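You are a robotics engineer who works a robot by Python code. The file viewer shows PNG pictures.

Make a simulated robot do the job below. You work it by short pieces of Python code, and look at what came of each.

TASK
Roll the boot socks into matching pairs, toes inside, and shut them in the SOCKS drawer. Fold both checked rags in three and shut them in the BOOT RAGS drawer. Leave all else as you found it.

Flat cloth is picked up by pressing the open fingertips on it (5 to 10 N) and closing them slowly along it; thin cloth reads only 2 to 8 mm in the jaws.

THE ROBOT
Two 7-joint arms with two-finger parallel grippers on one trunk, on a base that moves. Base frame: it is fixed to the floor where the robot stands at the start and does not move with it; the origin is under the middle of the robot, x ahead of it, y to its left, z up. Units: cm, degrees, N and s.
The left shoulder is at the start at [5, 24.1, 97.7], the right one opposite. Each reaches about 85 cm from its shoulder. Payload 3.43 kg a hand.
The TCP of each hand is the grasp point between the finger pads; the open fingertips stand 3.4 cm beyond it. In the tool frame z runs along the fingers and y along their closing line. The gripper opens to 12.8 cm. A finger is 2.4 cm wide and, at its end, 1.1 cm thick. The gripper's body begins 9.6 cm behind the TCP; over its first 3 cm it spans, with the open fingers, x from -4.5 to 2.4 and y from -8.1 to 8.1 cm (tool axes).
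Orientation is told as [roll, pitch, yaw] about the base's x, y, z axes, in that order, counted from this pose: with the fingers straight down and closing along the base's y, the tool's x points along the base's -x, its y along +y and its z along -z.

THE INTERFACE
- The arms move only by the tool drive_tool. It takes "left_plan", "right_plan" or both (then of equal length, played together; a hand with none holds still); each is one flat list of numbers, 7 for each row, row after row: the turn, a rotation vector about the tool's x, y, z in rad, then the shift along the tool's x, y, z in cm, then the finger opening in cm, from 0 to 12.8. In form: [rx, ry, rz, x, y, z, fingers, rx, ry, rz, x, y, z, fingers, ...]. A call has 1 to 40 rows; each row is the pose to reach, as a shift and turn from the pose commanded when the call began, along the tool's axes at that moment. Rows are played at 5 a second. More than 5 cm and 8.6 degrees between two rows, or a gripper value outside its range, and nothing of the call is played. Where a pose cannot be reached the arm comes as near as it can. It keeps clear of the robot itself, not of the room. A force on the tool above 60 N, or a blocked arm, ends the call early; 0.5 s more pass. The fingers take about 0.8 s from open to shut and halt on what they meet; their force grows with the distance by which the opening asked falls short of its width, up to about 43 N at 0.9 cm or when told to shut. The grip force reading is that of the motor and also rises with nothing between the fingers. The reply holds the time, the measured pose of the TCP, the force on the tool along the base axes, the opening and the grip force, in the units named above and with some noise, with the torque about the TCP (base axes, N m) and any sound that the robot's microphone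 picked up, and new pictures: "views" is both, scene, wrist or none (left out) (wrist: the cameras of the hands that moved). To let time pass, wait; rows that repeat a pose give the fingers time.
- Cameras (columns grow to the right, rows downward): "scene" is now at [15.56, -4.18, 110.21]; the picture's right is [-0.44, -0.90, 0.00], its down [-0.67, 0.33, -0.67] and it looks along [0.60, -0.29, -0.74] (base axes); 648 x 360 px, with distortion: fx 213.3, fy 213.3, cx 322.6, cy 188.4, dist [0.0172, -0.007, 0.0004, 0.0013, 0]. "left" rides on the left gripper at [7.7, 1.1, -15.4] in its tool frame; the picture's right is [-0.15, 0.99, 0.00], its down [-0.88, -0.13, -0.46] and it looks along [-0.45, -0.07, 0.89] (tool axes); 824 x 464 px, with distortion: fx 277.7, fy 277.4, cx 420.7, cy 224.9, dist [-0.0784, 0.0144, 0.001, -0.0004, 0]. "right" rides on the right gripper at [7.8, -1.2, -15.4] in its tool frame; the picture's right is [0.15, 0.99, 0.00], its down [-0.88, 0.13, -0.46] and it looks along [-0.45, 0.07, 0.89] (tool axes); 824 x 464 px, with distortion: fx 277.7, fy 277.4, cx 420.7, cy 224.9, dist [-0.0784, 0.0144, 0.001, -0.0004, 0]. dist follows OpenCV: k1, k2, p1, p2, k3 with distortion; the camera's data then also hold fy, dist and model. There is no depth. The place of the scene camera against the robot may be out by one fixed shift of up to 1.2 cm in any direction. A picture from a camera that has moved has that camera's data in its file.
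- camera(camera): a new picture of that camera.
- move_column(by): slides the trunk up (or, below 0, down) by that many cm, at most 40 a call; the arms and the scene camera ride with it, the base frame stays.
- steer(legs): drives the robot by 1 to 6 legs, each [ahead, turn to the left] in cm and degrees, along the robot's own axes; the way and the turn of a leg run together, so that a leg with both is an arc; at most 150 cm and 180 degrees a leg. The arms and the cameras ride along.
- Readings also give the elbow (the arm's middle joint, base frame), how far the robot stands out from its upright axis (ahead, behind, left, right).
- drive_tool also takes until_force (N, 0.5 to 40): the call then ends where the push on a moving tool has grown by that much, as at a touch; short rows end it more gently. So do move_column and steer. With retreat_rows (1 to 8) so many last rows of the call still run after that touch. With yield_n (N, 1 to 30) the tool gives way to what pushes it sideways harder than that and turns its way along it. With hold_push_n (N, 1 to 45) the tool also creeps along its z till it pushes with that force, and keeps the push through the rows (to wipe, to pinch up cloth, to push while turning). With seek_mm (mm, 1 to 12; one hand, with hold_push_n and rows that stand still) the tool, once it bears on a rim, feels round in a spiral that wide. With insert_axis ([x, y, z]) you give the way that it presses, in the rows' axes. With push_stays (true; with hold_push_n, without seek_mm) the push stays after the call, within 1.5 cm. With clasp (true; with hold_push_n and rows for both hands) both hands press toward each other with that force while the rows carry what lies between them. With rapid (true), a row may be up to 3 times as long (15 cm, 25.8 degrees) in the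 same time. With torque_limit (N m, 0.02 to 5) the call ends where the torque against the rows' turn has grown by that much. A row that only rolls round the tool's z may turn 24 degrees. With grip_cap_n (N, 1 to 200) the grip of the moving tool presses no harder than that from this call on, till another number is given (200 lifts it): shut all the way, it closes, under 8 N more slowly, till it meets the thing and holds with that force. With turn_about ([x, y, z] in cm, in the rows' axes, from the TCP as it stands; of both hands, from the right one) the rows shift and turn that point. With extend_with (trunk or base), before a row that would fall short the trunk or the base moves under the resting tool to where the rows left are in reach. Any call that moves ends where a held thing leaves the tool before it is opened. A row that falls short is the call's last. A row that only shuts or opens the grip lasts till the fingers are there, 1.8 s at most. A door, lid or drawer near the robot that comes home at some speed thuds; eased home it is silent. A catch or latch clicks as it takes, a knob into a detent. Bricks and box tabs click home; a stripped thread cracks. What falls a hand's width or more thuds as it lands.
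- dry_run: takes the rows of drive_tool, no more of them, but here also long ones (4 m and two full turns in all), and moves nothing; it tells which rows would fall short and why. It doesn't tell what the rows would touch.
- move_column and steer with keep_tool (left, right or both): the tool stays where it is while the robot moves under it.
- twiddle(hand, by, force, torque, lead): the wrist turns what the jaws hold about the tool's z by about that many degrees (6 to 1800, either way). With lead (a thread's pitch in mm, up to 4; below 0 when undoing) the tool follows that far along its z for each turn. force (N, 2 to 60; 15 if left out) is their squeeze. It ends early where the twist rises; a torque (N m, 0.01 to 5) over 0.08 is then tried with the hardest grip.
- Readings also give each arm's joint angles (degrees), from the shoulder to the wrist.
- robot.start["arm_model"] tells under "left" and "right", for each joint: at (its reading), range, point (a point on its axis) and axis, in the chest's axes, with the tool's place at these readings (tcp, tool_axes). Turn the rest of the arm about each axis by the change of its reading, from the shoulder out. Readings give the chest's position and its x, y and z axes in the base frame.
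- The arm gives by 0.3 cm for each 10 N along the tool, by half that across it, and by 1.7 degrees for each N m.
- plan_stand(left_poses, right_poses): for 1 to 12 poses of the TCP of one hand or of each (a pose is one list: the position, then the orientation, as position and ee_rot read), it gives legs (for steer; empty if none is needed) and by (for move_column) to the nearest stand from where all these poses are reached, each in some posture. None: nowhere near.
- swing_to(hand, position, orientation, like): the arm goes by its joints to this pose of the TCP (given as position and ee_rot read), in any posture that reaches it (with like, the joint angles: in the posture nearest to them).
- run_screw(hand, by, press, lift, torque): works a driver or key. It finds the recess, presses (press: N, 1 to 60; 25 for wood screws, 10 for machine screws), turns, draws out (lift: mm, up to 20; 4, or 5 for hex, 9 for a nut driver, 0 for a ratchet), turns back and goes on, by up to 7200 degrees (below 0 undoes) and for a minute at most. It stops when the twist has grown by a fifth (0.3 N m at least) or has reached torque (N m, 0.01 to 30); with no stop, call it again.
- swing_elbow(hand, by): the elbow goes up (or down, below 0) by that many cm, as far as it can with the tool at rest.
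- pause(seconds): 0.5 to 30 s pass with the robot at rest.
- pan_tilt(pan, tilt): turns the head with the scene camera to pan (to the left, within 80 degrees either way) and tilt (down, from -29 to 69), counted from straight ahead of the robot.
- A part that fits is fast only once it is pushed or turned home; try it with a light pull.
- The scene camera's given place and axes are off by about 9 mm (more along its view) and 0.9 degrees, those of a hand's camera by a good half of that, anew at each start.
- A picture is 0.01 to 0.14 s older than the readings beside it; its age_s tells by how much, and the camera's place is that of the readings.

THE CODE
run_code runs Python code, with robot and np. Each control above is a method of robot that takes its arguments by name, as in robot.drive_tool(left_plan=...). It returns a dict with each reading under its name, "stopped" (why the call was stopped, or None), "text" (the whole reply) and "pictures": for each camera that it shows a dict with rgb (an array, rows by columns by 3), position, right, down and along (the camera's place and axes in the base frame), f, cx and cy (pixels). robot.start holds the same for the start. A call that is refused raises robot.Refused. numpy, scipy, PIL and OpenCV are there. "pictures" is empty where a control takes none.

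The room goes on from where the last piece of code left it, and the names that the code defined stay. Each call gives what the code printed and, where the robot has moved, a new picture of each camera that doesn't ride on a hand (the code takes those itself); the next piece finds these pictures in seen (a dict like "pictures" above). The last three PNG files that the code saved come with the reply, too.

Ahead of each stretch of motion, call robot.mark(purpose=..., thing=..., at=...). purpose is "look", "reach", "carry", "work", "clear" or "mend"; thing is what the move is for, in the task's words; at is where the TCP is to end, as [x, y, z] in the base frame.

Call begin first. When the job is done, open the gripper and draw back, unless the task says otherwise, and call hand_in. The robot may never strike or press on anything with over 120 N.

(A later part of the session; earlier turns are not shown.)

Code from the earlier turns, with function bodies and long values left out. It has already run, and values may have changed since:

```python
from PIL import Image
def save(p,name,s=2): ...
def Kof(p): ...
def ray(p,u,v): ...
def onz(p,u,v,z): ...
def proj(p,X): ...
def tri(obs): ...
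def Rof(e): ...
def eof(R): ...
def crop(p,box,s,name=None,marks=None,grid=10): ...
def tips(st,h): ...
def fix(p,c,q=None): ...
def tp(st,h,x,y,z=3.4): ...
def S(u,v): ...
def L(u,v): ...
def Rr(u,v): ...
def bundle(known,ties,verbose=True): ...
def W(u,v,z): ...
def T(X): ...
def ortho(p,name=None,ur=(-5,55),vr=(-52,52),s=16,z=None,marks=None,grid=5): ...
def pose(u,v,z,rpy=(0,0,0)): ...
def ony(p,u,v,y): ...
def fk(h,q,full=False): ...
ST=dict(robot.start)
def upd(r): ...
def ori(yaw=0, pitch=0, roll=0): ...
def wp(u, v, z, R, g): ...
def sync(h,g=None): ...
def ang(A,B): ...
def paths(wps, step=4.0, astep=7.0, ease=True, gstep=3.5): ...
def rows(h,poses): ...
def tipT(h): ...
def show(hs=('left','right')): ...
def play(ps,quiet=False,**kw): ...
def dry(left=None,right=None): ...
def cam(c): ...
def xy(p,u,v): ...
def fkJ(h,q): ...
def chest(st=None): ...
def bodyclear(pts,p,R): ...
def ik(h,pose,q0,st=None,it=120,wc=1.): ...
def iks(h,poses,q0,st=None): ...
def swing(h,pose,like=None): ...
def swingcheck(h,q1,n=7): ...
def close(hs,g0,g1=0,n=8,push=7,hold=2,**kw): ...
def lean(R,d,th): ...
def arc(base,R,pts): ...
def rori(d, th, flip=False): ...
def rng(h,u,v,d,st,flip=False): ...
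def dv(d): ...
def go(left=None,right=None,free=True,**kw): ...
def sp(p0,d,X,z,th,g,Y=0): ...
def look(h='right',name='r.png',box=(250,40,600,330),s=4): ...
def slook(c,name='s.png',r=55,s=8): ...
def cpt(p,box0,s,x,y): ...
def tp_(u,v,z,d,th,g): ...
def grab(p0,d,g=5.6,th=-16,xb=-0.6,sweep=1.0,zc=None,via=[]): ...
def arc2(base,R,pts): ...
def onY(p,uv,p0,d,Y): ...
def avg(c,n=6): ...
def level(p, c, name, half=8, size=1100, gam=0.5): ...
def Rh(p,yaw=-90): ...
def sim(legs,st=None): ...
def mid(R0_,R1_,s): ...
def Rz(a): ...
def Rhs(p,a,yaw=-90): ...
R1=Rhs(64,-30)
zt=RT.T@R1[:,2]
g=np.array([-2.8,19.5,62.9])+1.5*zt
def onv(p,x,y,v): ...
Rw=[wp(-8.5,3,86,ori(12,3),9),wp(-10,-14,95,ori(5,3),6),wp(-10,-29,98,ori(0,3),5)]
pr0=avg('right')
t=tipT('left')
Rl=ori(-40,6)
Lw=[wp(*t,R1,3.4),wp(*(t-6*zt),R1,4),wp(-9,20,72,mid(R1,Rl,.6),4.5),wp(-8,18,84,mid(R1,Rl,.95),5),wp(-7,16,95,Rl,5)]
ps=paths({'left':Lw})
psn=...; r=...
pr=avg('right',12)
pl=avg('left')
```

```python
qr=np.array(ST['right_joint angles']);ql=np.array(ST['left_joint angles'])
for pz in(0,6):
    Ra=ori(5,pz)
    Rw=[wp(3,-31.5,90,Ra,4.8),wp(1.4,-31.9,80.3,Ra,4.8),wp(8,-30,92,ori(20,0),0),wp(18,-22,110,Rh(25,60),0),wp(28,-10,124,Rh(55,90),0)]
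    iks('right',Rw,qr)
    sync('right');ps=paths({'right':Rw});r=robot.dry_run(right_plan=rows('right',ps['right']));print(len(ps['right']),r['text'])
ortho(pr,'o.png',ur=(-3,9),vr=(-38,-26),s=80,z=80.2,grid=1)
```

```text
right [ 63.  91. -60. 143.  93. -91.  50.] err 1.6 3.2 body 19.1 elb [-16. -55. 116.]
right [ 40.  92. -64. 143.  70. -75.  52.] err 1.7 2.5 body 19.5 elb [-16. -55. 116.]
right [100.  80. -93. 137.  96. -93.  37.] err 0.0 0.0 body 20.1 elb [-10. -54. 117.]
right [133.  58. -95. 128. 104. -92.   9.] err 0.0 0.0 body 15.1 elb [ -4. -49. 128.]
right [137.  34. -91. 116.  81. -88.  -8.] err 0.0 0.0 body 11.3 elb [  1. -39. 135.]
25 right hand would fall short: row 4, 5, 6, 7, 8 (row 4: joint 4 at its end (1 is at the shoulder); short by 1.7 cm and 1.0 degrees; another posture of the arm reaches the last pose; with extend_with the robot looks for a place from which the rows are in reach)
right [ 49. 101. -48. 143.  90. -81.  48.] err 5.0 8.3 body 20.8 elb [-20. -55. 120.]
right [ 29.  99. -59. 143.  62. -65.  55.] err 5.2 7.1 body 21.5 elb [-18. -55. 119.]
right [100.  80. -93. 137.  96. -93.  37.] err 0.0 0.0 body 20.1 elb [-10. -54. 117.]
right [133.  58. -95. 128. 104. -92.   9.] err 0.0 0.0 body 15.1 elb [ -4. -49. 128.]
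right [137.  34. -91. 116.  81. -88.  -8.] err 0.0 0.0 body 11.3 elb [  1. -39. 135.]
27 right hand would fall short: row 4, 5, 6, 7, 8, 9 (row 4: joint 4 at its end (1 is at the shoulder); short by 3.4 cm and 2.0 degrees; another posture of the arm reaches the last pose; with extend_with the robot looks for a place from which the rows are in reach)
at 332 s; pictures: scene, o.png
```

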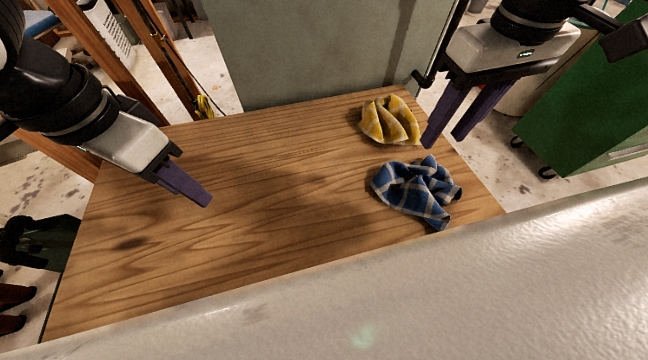

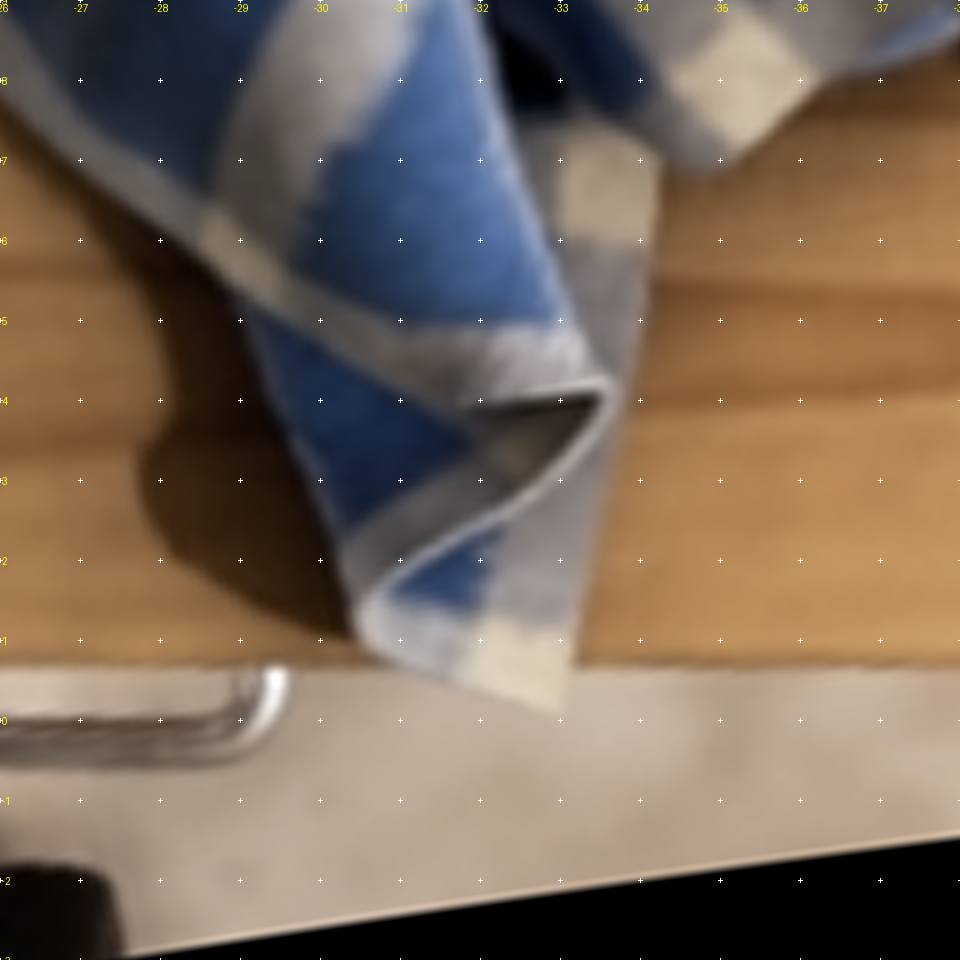

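```python
Ra=ori(0,-8)
Rw=[wp(4,-31,90,ori(0,-6),4.4),wp(1.6,-31.8,84.5,Ra,4.4),wp(1.1,-31.8,80.35,Ra,4.4)]
sync('right');ps=paths({'right':Rw+[wp(8,-30,92,ori(20,-3),0)]});r=robot.dry_run(right_plan=rows('right',ps['right']));print(len(ps['right']),r['text'])
if 'fall short' not in r['text']:
    robot.mark(purpose='reach',thing='blue checked rag',at=[float(x) for x in Rw[-1][0]])
    go(right=Rw,step=3)
    look('right','r.png',box=(300,60,540,260),s=5)
```

```text
12 every row is in reach
rows 9 stopped None ["right joints allow a turn about the tool's z of: [110.0, -220.0]"]
right tip [  1.13 -31.82  80.3 ] err 0.06 0.2 F [-0.8, 0.5, 2.3] g 4.54 0.2 q [63.5, 85.7, -84.9, 139.2, 79.0, -82.4, 53.8] elb [-13. -55. 114.]
at 334 s; pictures: scene, r.png
```

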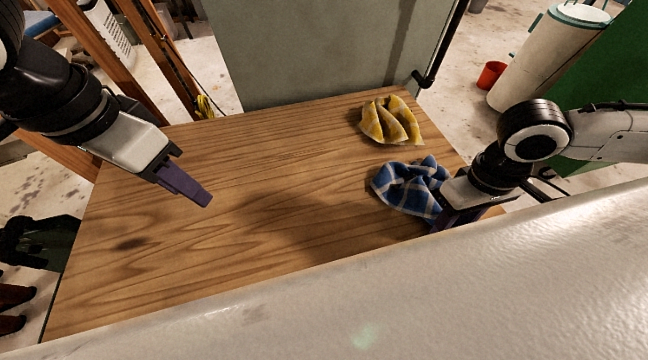

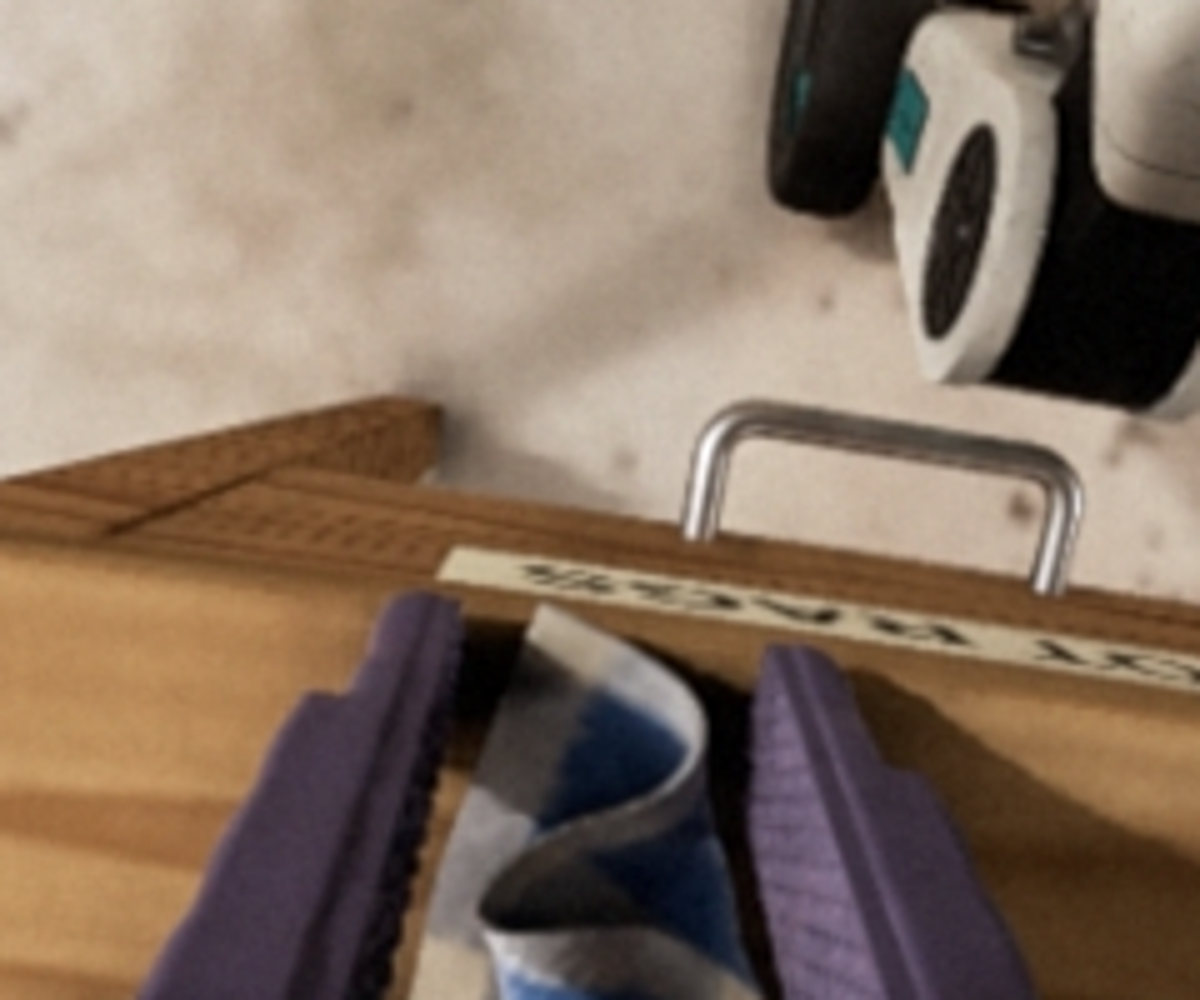

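```python
r=close(['right'],4.4,0,n=5,push=5,hold=1)
look('right','r.png',box=(300,60,540,260),s=5)
if ST['right_grip_width']>0.06:
    Rw=[wp(4,-31,88,ori(5,-7),0),wp(12,-27,100,ori(35,0),0),wp(20,-19,113,Rh(28,65),0),wp(28,-10,124,Rh(55,90),0)]
    sync('right',0);ps=paths({'right':Rw});r=robot.dry_run(right_plan=rows('right',ps['right']));print(len(ps['right']),r['text'])
    if 'fall short' not in r['text']:
        robot.mark(purpose='work',thing='blue checked rag',at=[float(x) for x in Rw[-1][0]])
        go(right=Rw,step=3.5)
        psn=avg('scene');save(psn,'s.png',2);pl=avg('left');save(pl,'l.png',2)
```

```text
rows 7 stopped None ["right joints allow a turn about the tool's z of: [110.0, -220.0]"]
right tip [  1.12 -31.8   80.15] err 0.2 0.2 F [-1.1, 0.5, 4.2] g 0.19 16.6 q [62.9, 85.8, -84.8, 139.4, 78.3, -82.0, 54.0] elb [-13. -55. 114.]
20 every row is in reach
rows 20 stopped None ["right joints allow a turn about the tool's z of: [190.0, -160.0]"]
right tip [ 28.14 -10.04 123.84] err 0.22 0.0 F [-1.0, -0.1, -2.7] g 0.19 16.6 q [125.0, 32.7, -78.3, 115.7, 75.2, -97.5, -9.8] elb [  5. -39. 132.]
at 351 s; pictures: scene, r.png, s.png, l.png
```

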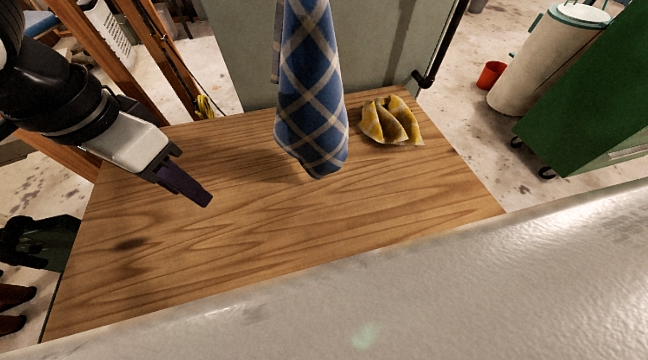

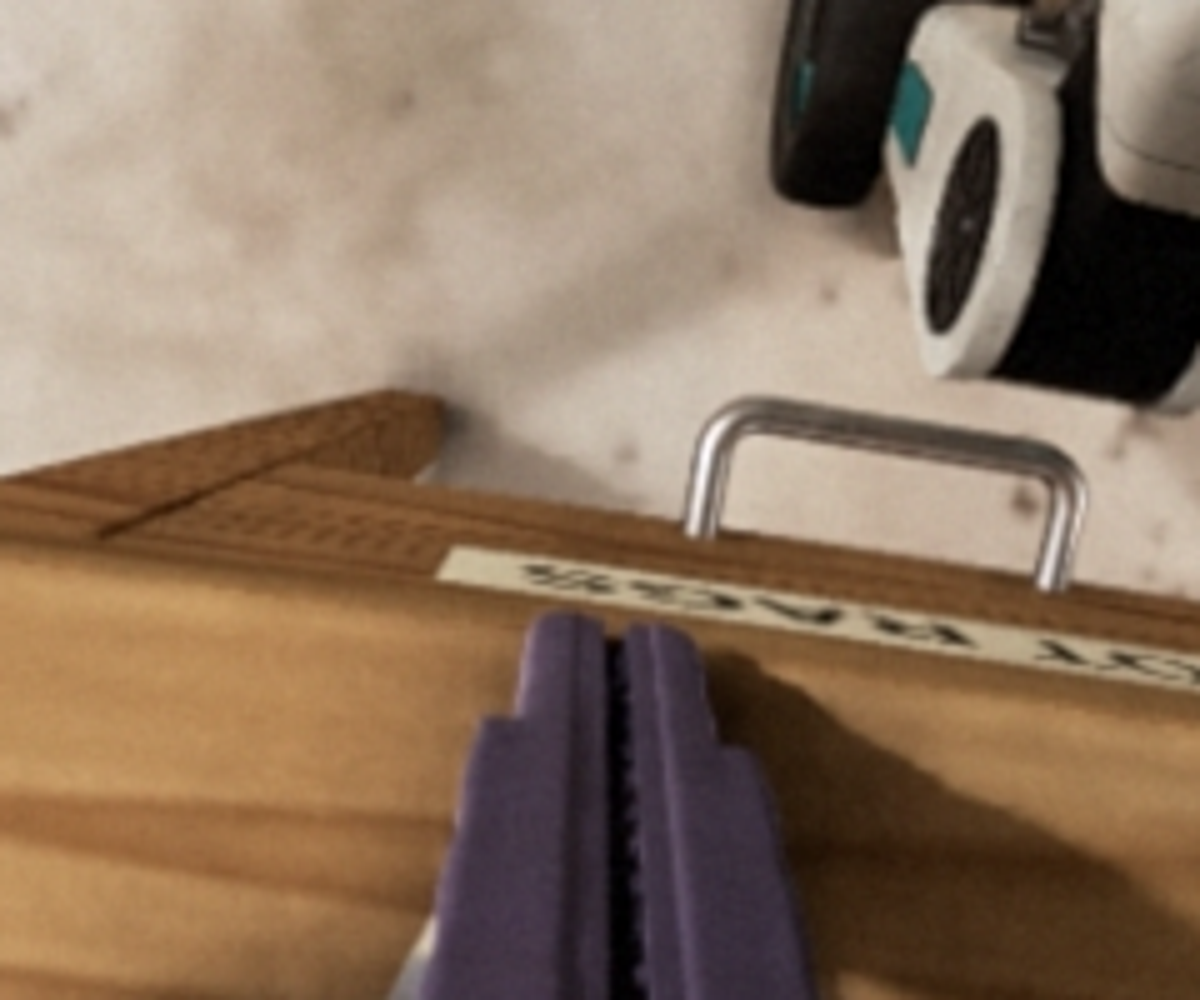

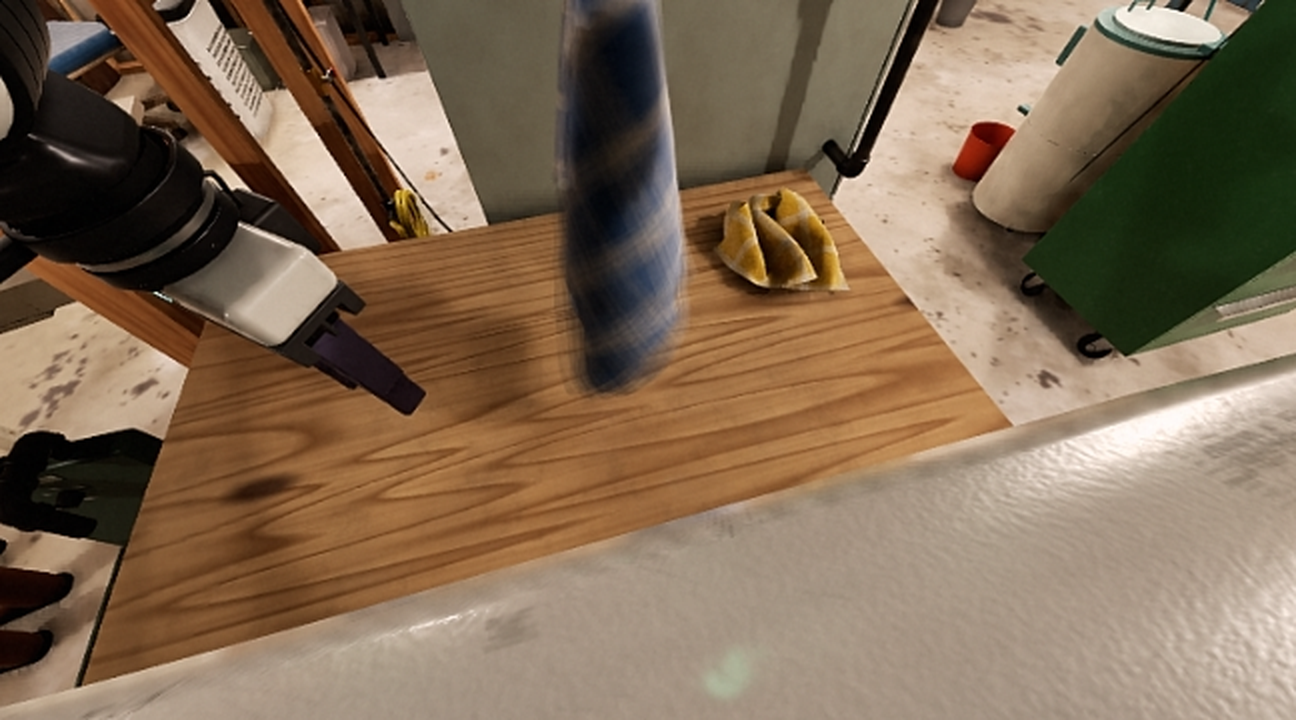

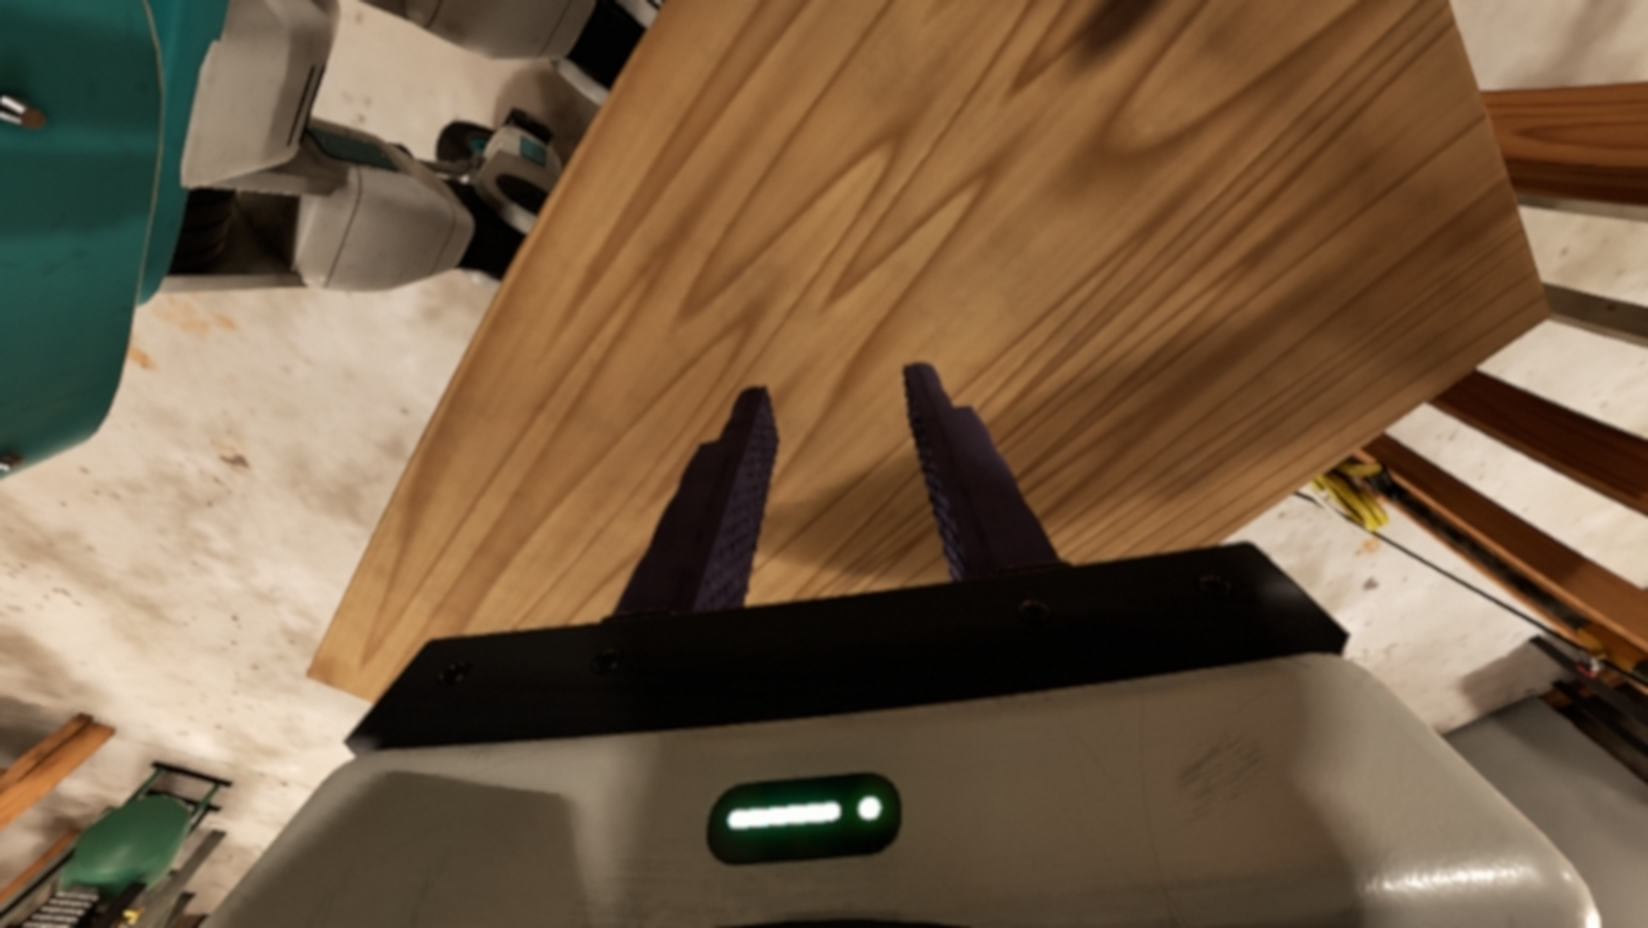

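```python
Lw=[wp(21,14,96,ori(-60,40),5.5),wp(25,9,98,ori(-75,72),6)]
iks('left',Lw,np.array(ST['left_joint angles']))
sync('left');ps=paths({'left':Lw});r=robot.dry_run(left_plan=rows('left',ps['left']));print(len(ps['left']),r['text'])
if 'fall short' not in r['text']:
    robot.mark(purpose='reach',thing='blue checked rag',at=[float(x) for x in W(28,-2,96)])
    go(left=Lw)
    import time;time.sleep(2.5)
    psn=cam('scene');crop(psn,(220,0,420,220),5,'s.png',grid=None);pl=cam('left');Image.fromarray(pl['rgb']).rotate(180).resize((1648,928),Image.BICUBIC).save('l.png');pr=cam('right');save(pr,'r.png',2)
```

```text
left [ 50.  65. -42. 129.  86. -68.  -3.] err 0.0 0.0 body 23.3 elb [ -5.  52. 108.]
left [ 20.  43. -14. 111. 103. -64. -49.] err 0.0 0.0 body 20.4 elb [-7. 45. 95.]
13 every row is in reach
rows 13 stopped None ["left joints allow a turn about the tool's z of: [120.0, -260.0]"]
left tip [24.92  8.97 97.98] err 0.1 0.2 F [3.5, -3.4, 4.6] g 5.91 0.0 q [33.7, 60.2, -38.2, 111.6, 121.2, -44.9, -57.7] elb [ -7.  51. 103.]
at 359 s; pictures: scene, s.png, l.png, r.png
```

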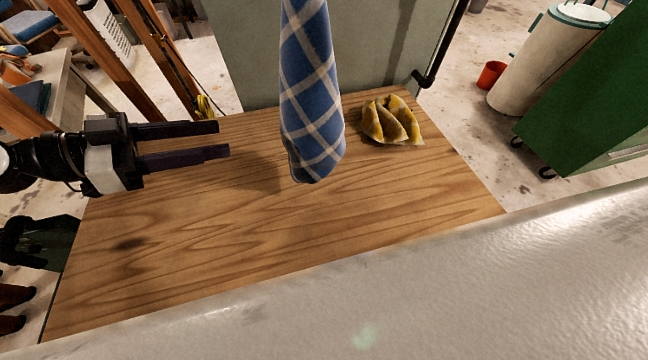

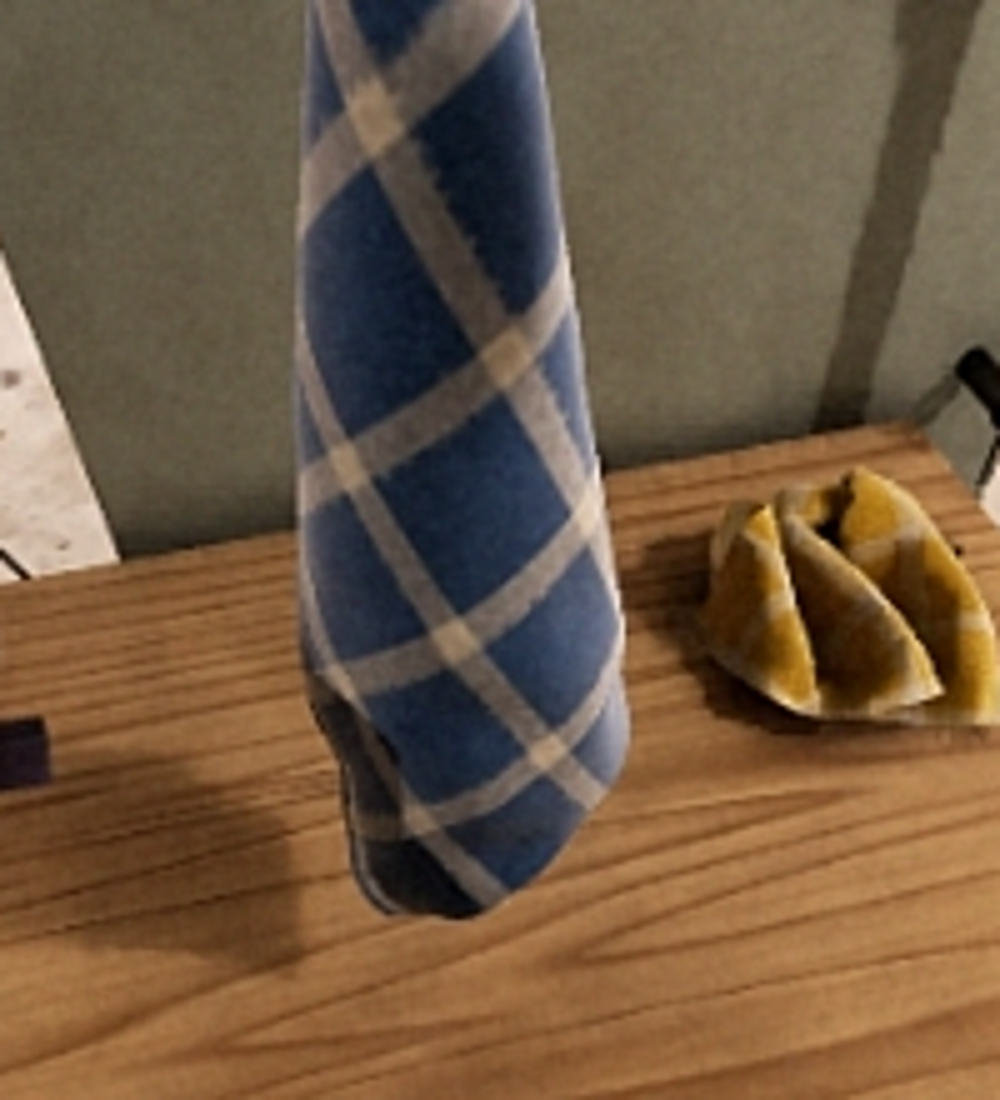

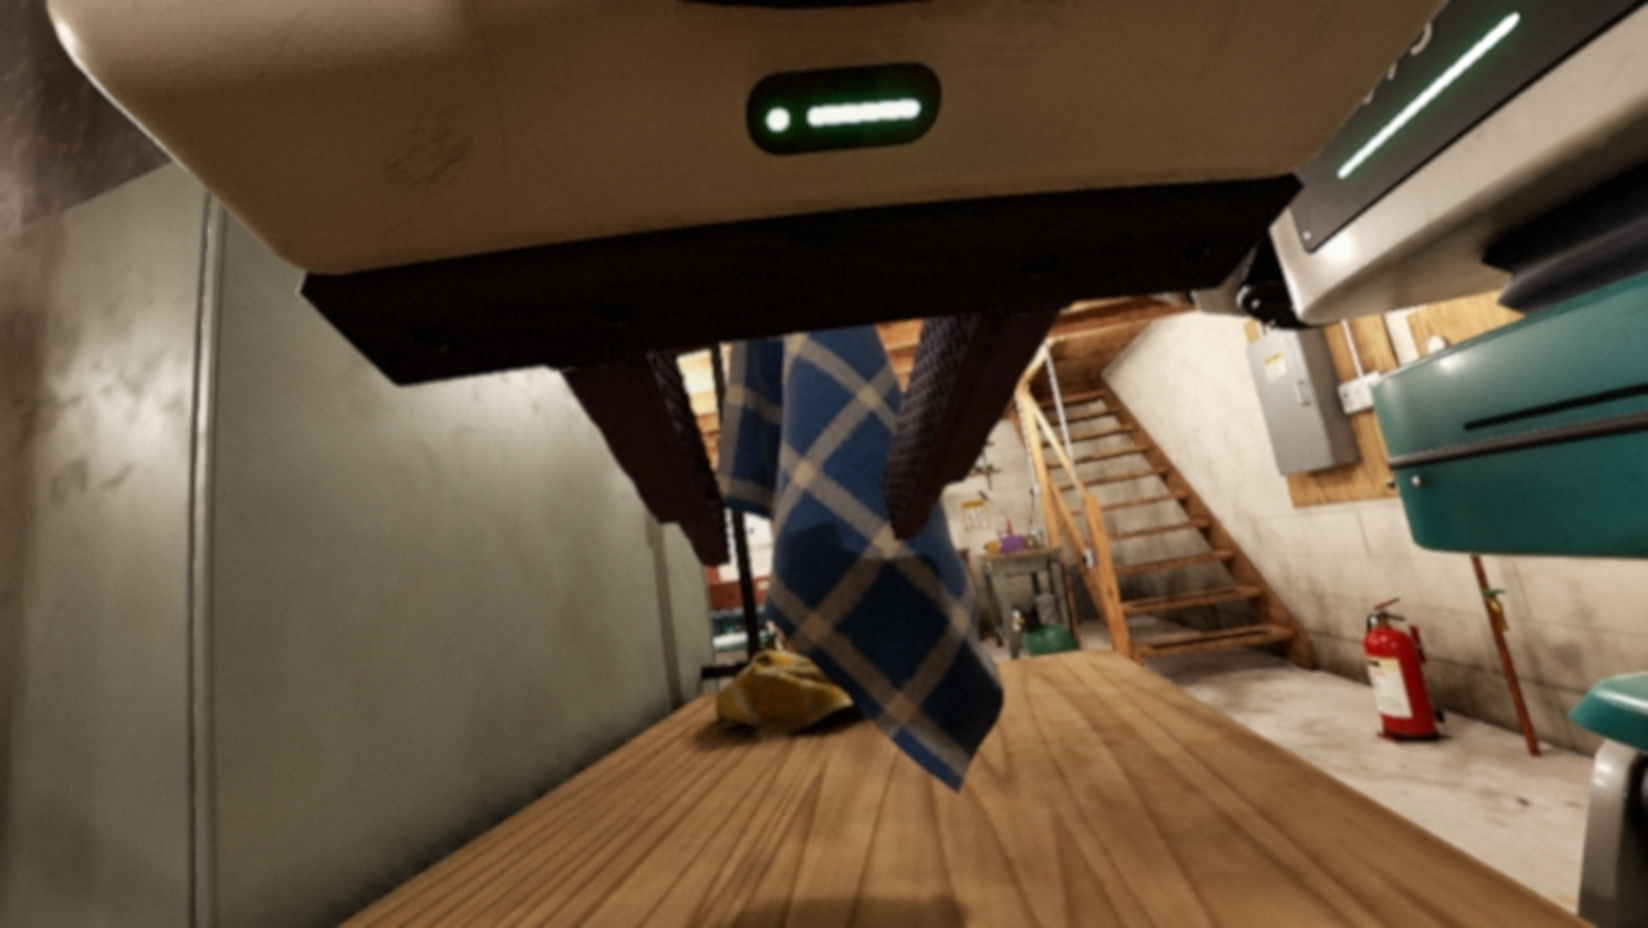

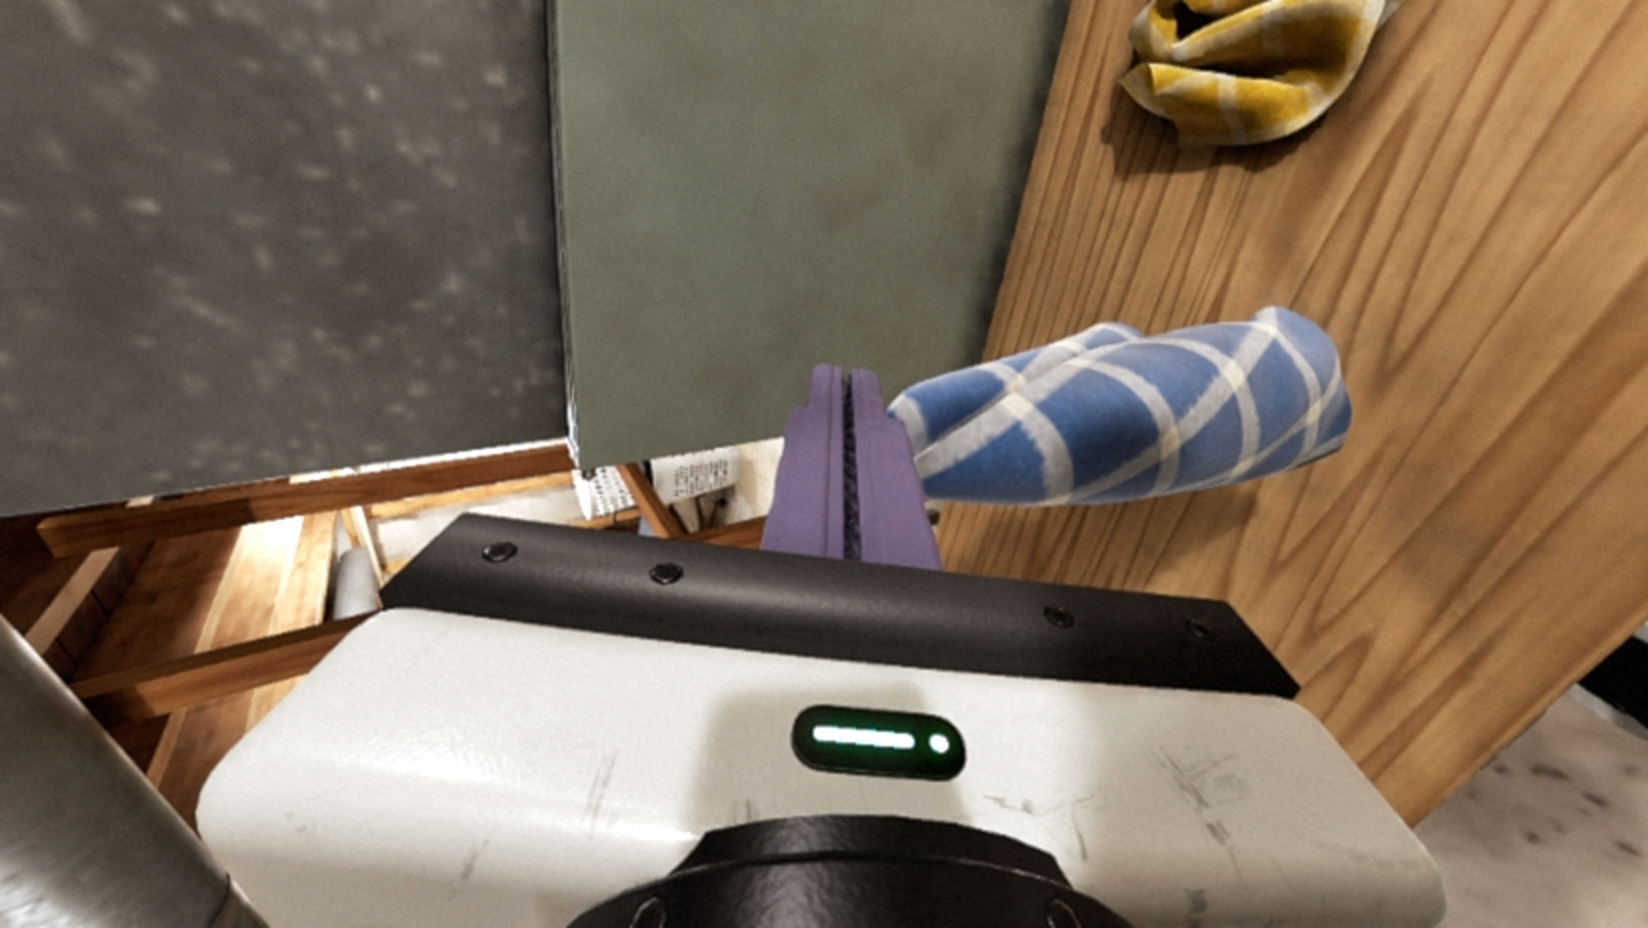

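```python
Rh2=Rz(68)@Rh(55,90)
Rw=[wp(28,-12,124,Rh2,0)]
iks('right',Rw,np.array(ST['right_joint angles']))
sync('right',0);ps=paths({'right':Rw});r=robot.dry_run(right_plan=rows('right',ps['right']));print(len(ps['right']),r['text'])
def lup(p,name,box=None,s=2):
    a=Image.fromarray(p['rgb']).rotate(180)
    if box: a=a.crop(box)
    a.resize((a.width*s,a.height*s),Image.BICUBIC).save(name)
if 'fall short' not in r['text']:
    robot.mark(purpose='work',thing='blue checked rag',at=[float(x) for x in Rw[-1][0]])
    go(right=Rw,astep=5.5)
    upd(robot.pause(seconds=3))
    psn=cam('scene');pl=cam('left');pr=cam('right');crop(psn,(220,0,420,220),5,'s.png',grid=None);lup(pl,'l.png',(300,140,560,420),4);save(pr,'r.png',2)
```

```text
right [  93.   50.  -47.   93.  113.  -82. -105.] err 0.0 0.0 body 21.4 elb [  4. -47. 118.]
12 every row is in reach
rows 14 stopped None ["right joints allow a turn about the tool's z of: [300.0, -70.0]"]
right tip [ 27.96 -11.95 124.02] err 0.07 0.2 F [0.0, 1.9, -0.9] g 0.19 16.4 q [101.5, 53.4, -60.1, 93.5, 120.1, -76.2, -107.6] elb [  2. -48. 121.]
at 365 s; pictures: scene, s.png, l.png, r.png
```

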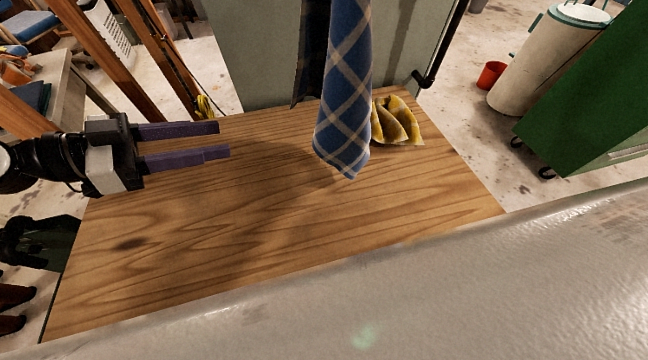

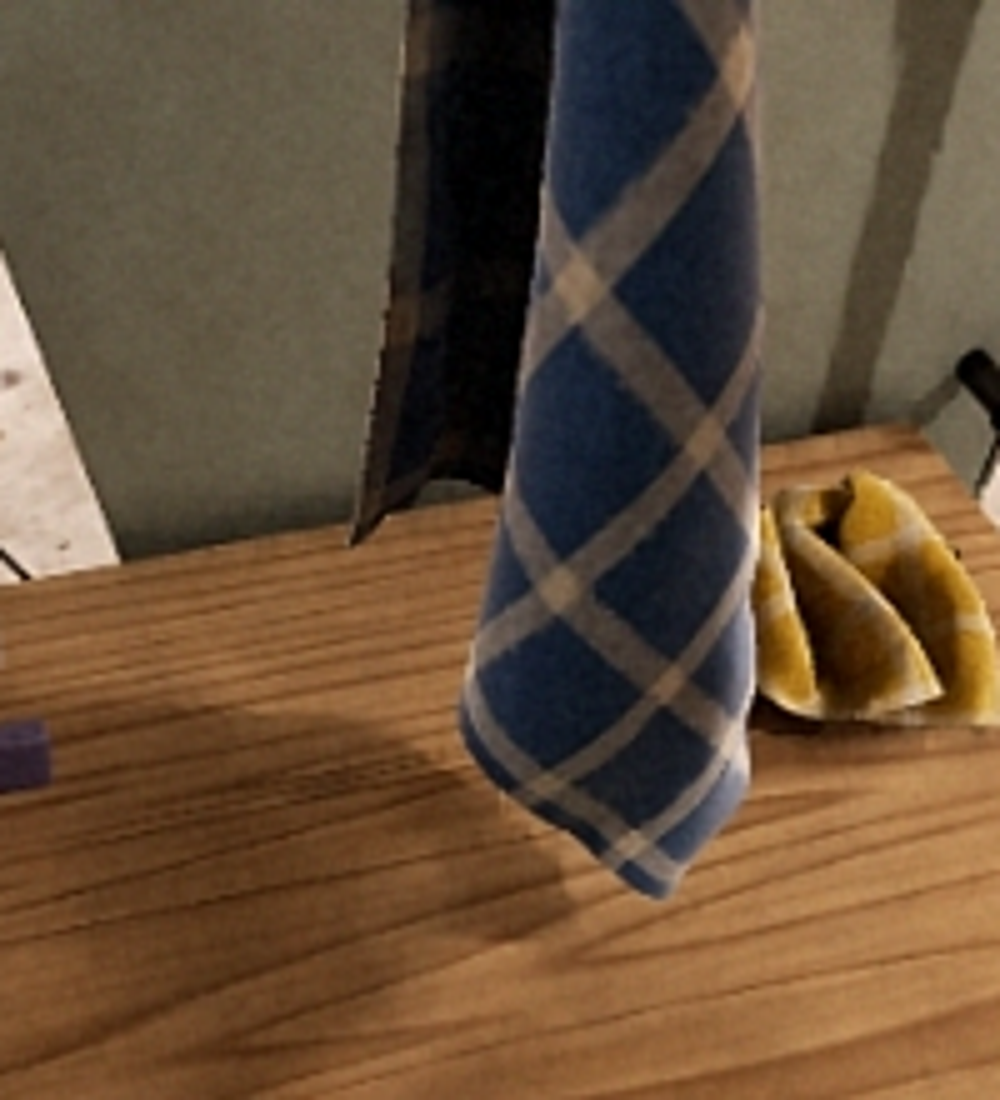

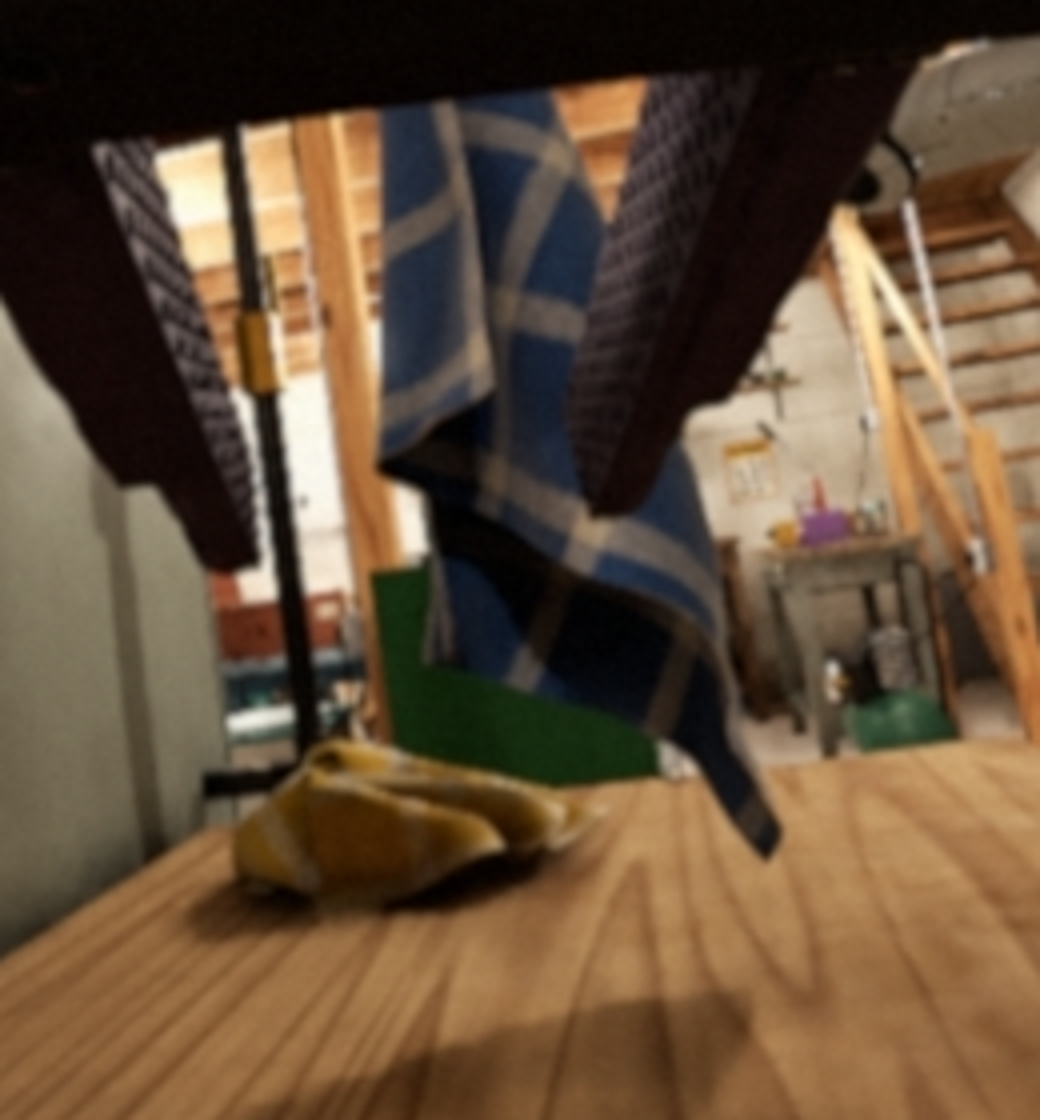

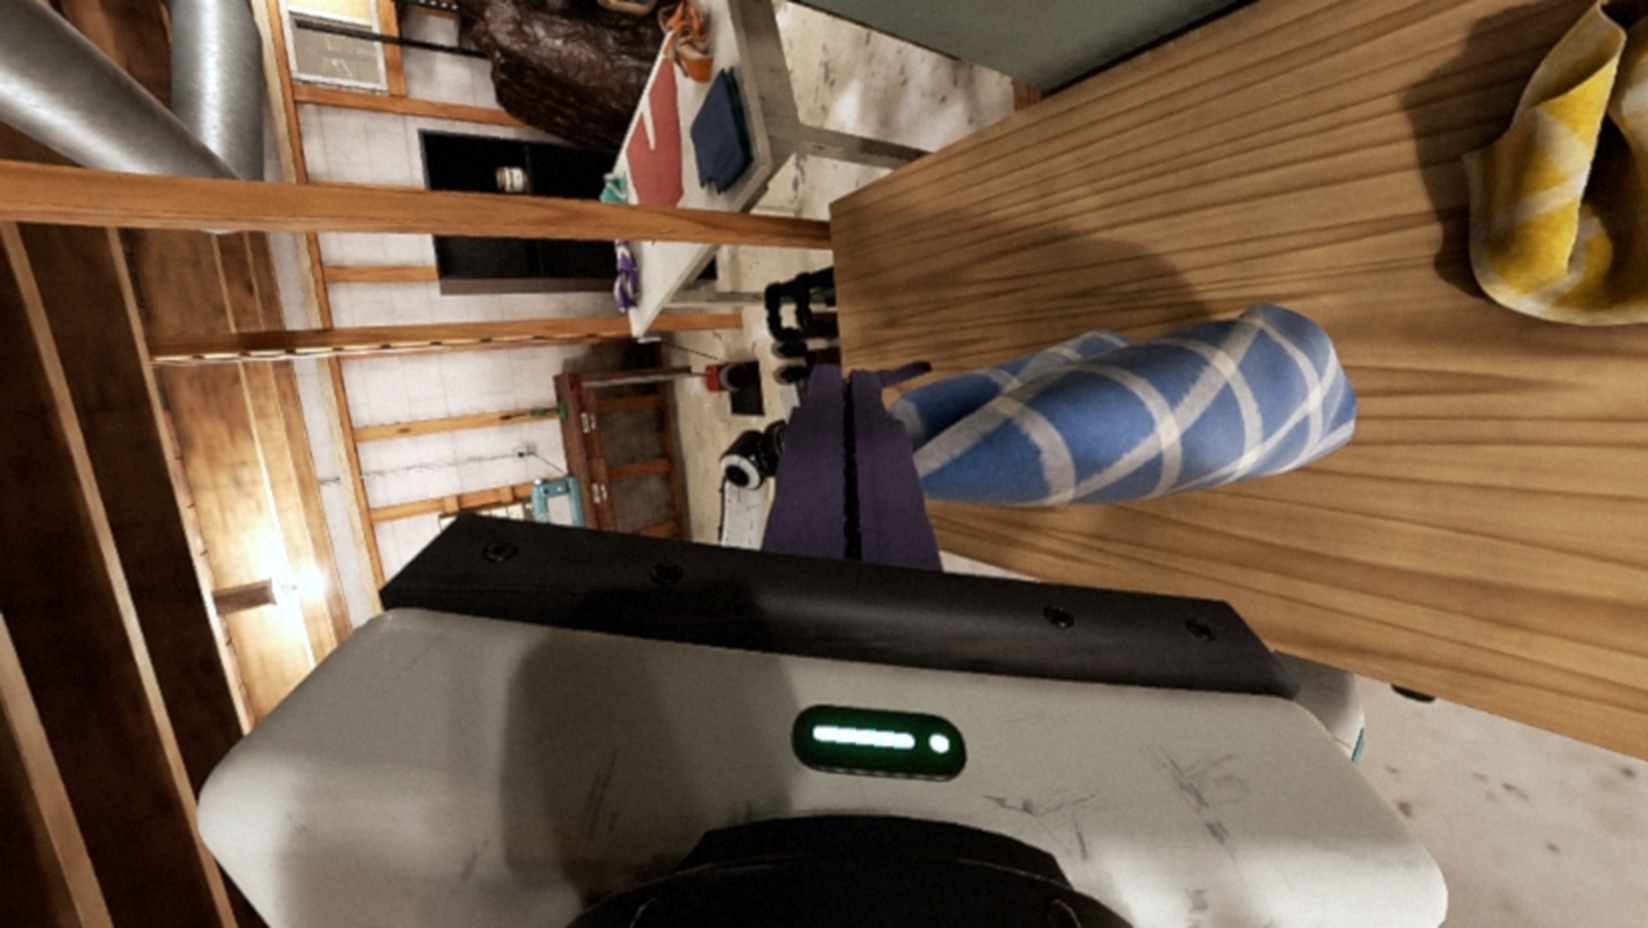

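```python
def lpx(x,y,box,s): return (823-(box[0]+(x+.5)/s-.5),463-(box[1]+(y+.5)/s-.5))
def spx(x,y,box,s): return (box[0]+(x+.5)/s-.5,box[1]+(y+.5)/s-.5)
lb=(300,140);sb=(220,0)
for nm,a,b in[('B',(493,390),(353,545)),('stripe on edge',(467,200),(390,310)),('C',(768,860),(665,898)),('bend',(380,465),(440,480))]:
    X,e=tri([(pl,*lpx(*a,lb,4)),(psn,*spx(*b,sb,5))]);print(nm,T(X).round(1),e)
o,d=ray(pl,*lpx(425,665,lb,4));print([T(o+d*k).round(1) for k in(40,45,50)])
p2=cam('scene');pl2=cam('left');crop(p2,(220,0,420,220),5,'s.png',grid=None);lup(pl2,'l.png',(300,140,560,420),4)
```

```text
B [ 24.9  -4.1 101.5] [0.0, 0.0]
stripe on edge [ 25.2  -6.6 108.7] [0.41, 0.41]
C [ 18.6 -15.9  83.6] [0.18, 0.18]
bend [ 29.6  -8.3 100.2] [0.05, 0.05]
[array([ 29.5, -10. ,  93.2]), array([ 30.6, -14.9,  92.8]), array([ 31.6, -19.7,  92.3])]
at 365 s; pictures: s.png, l.png
```

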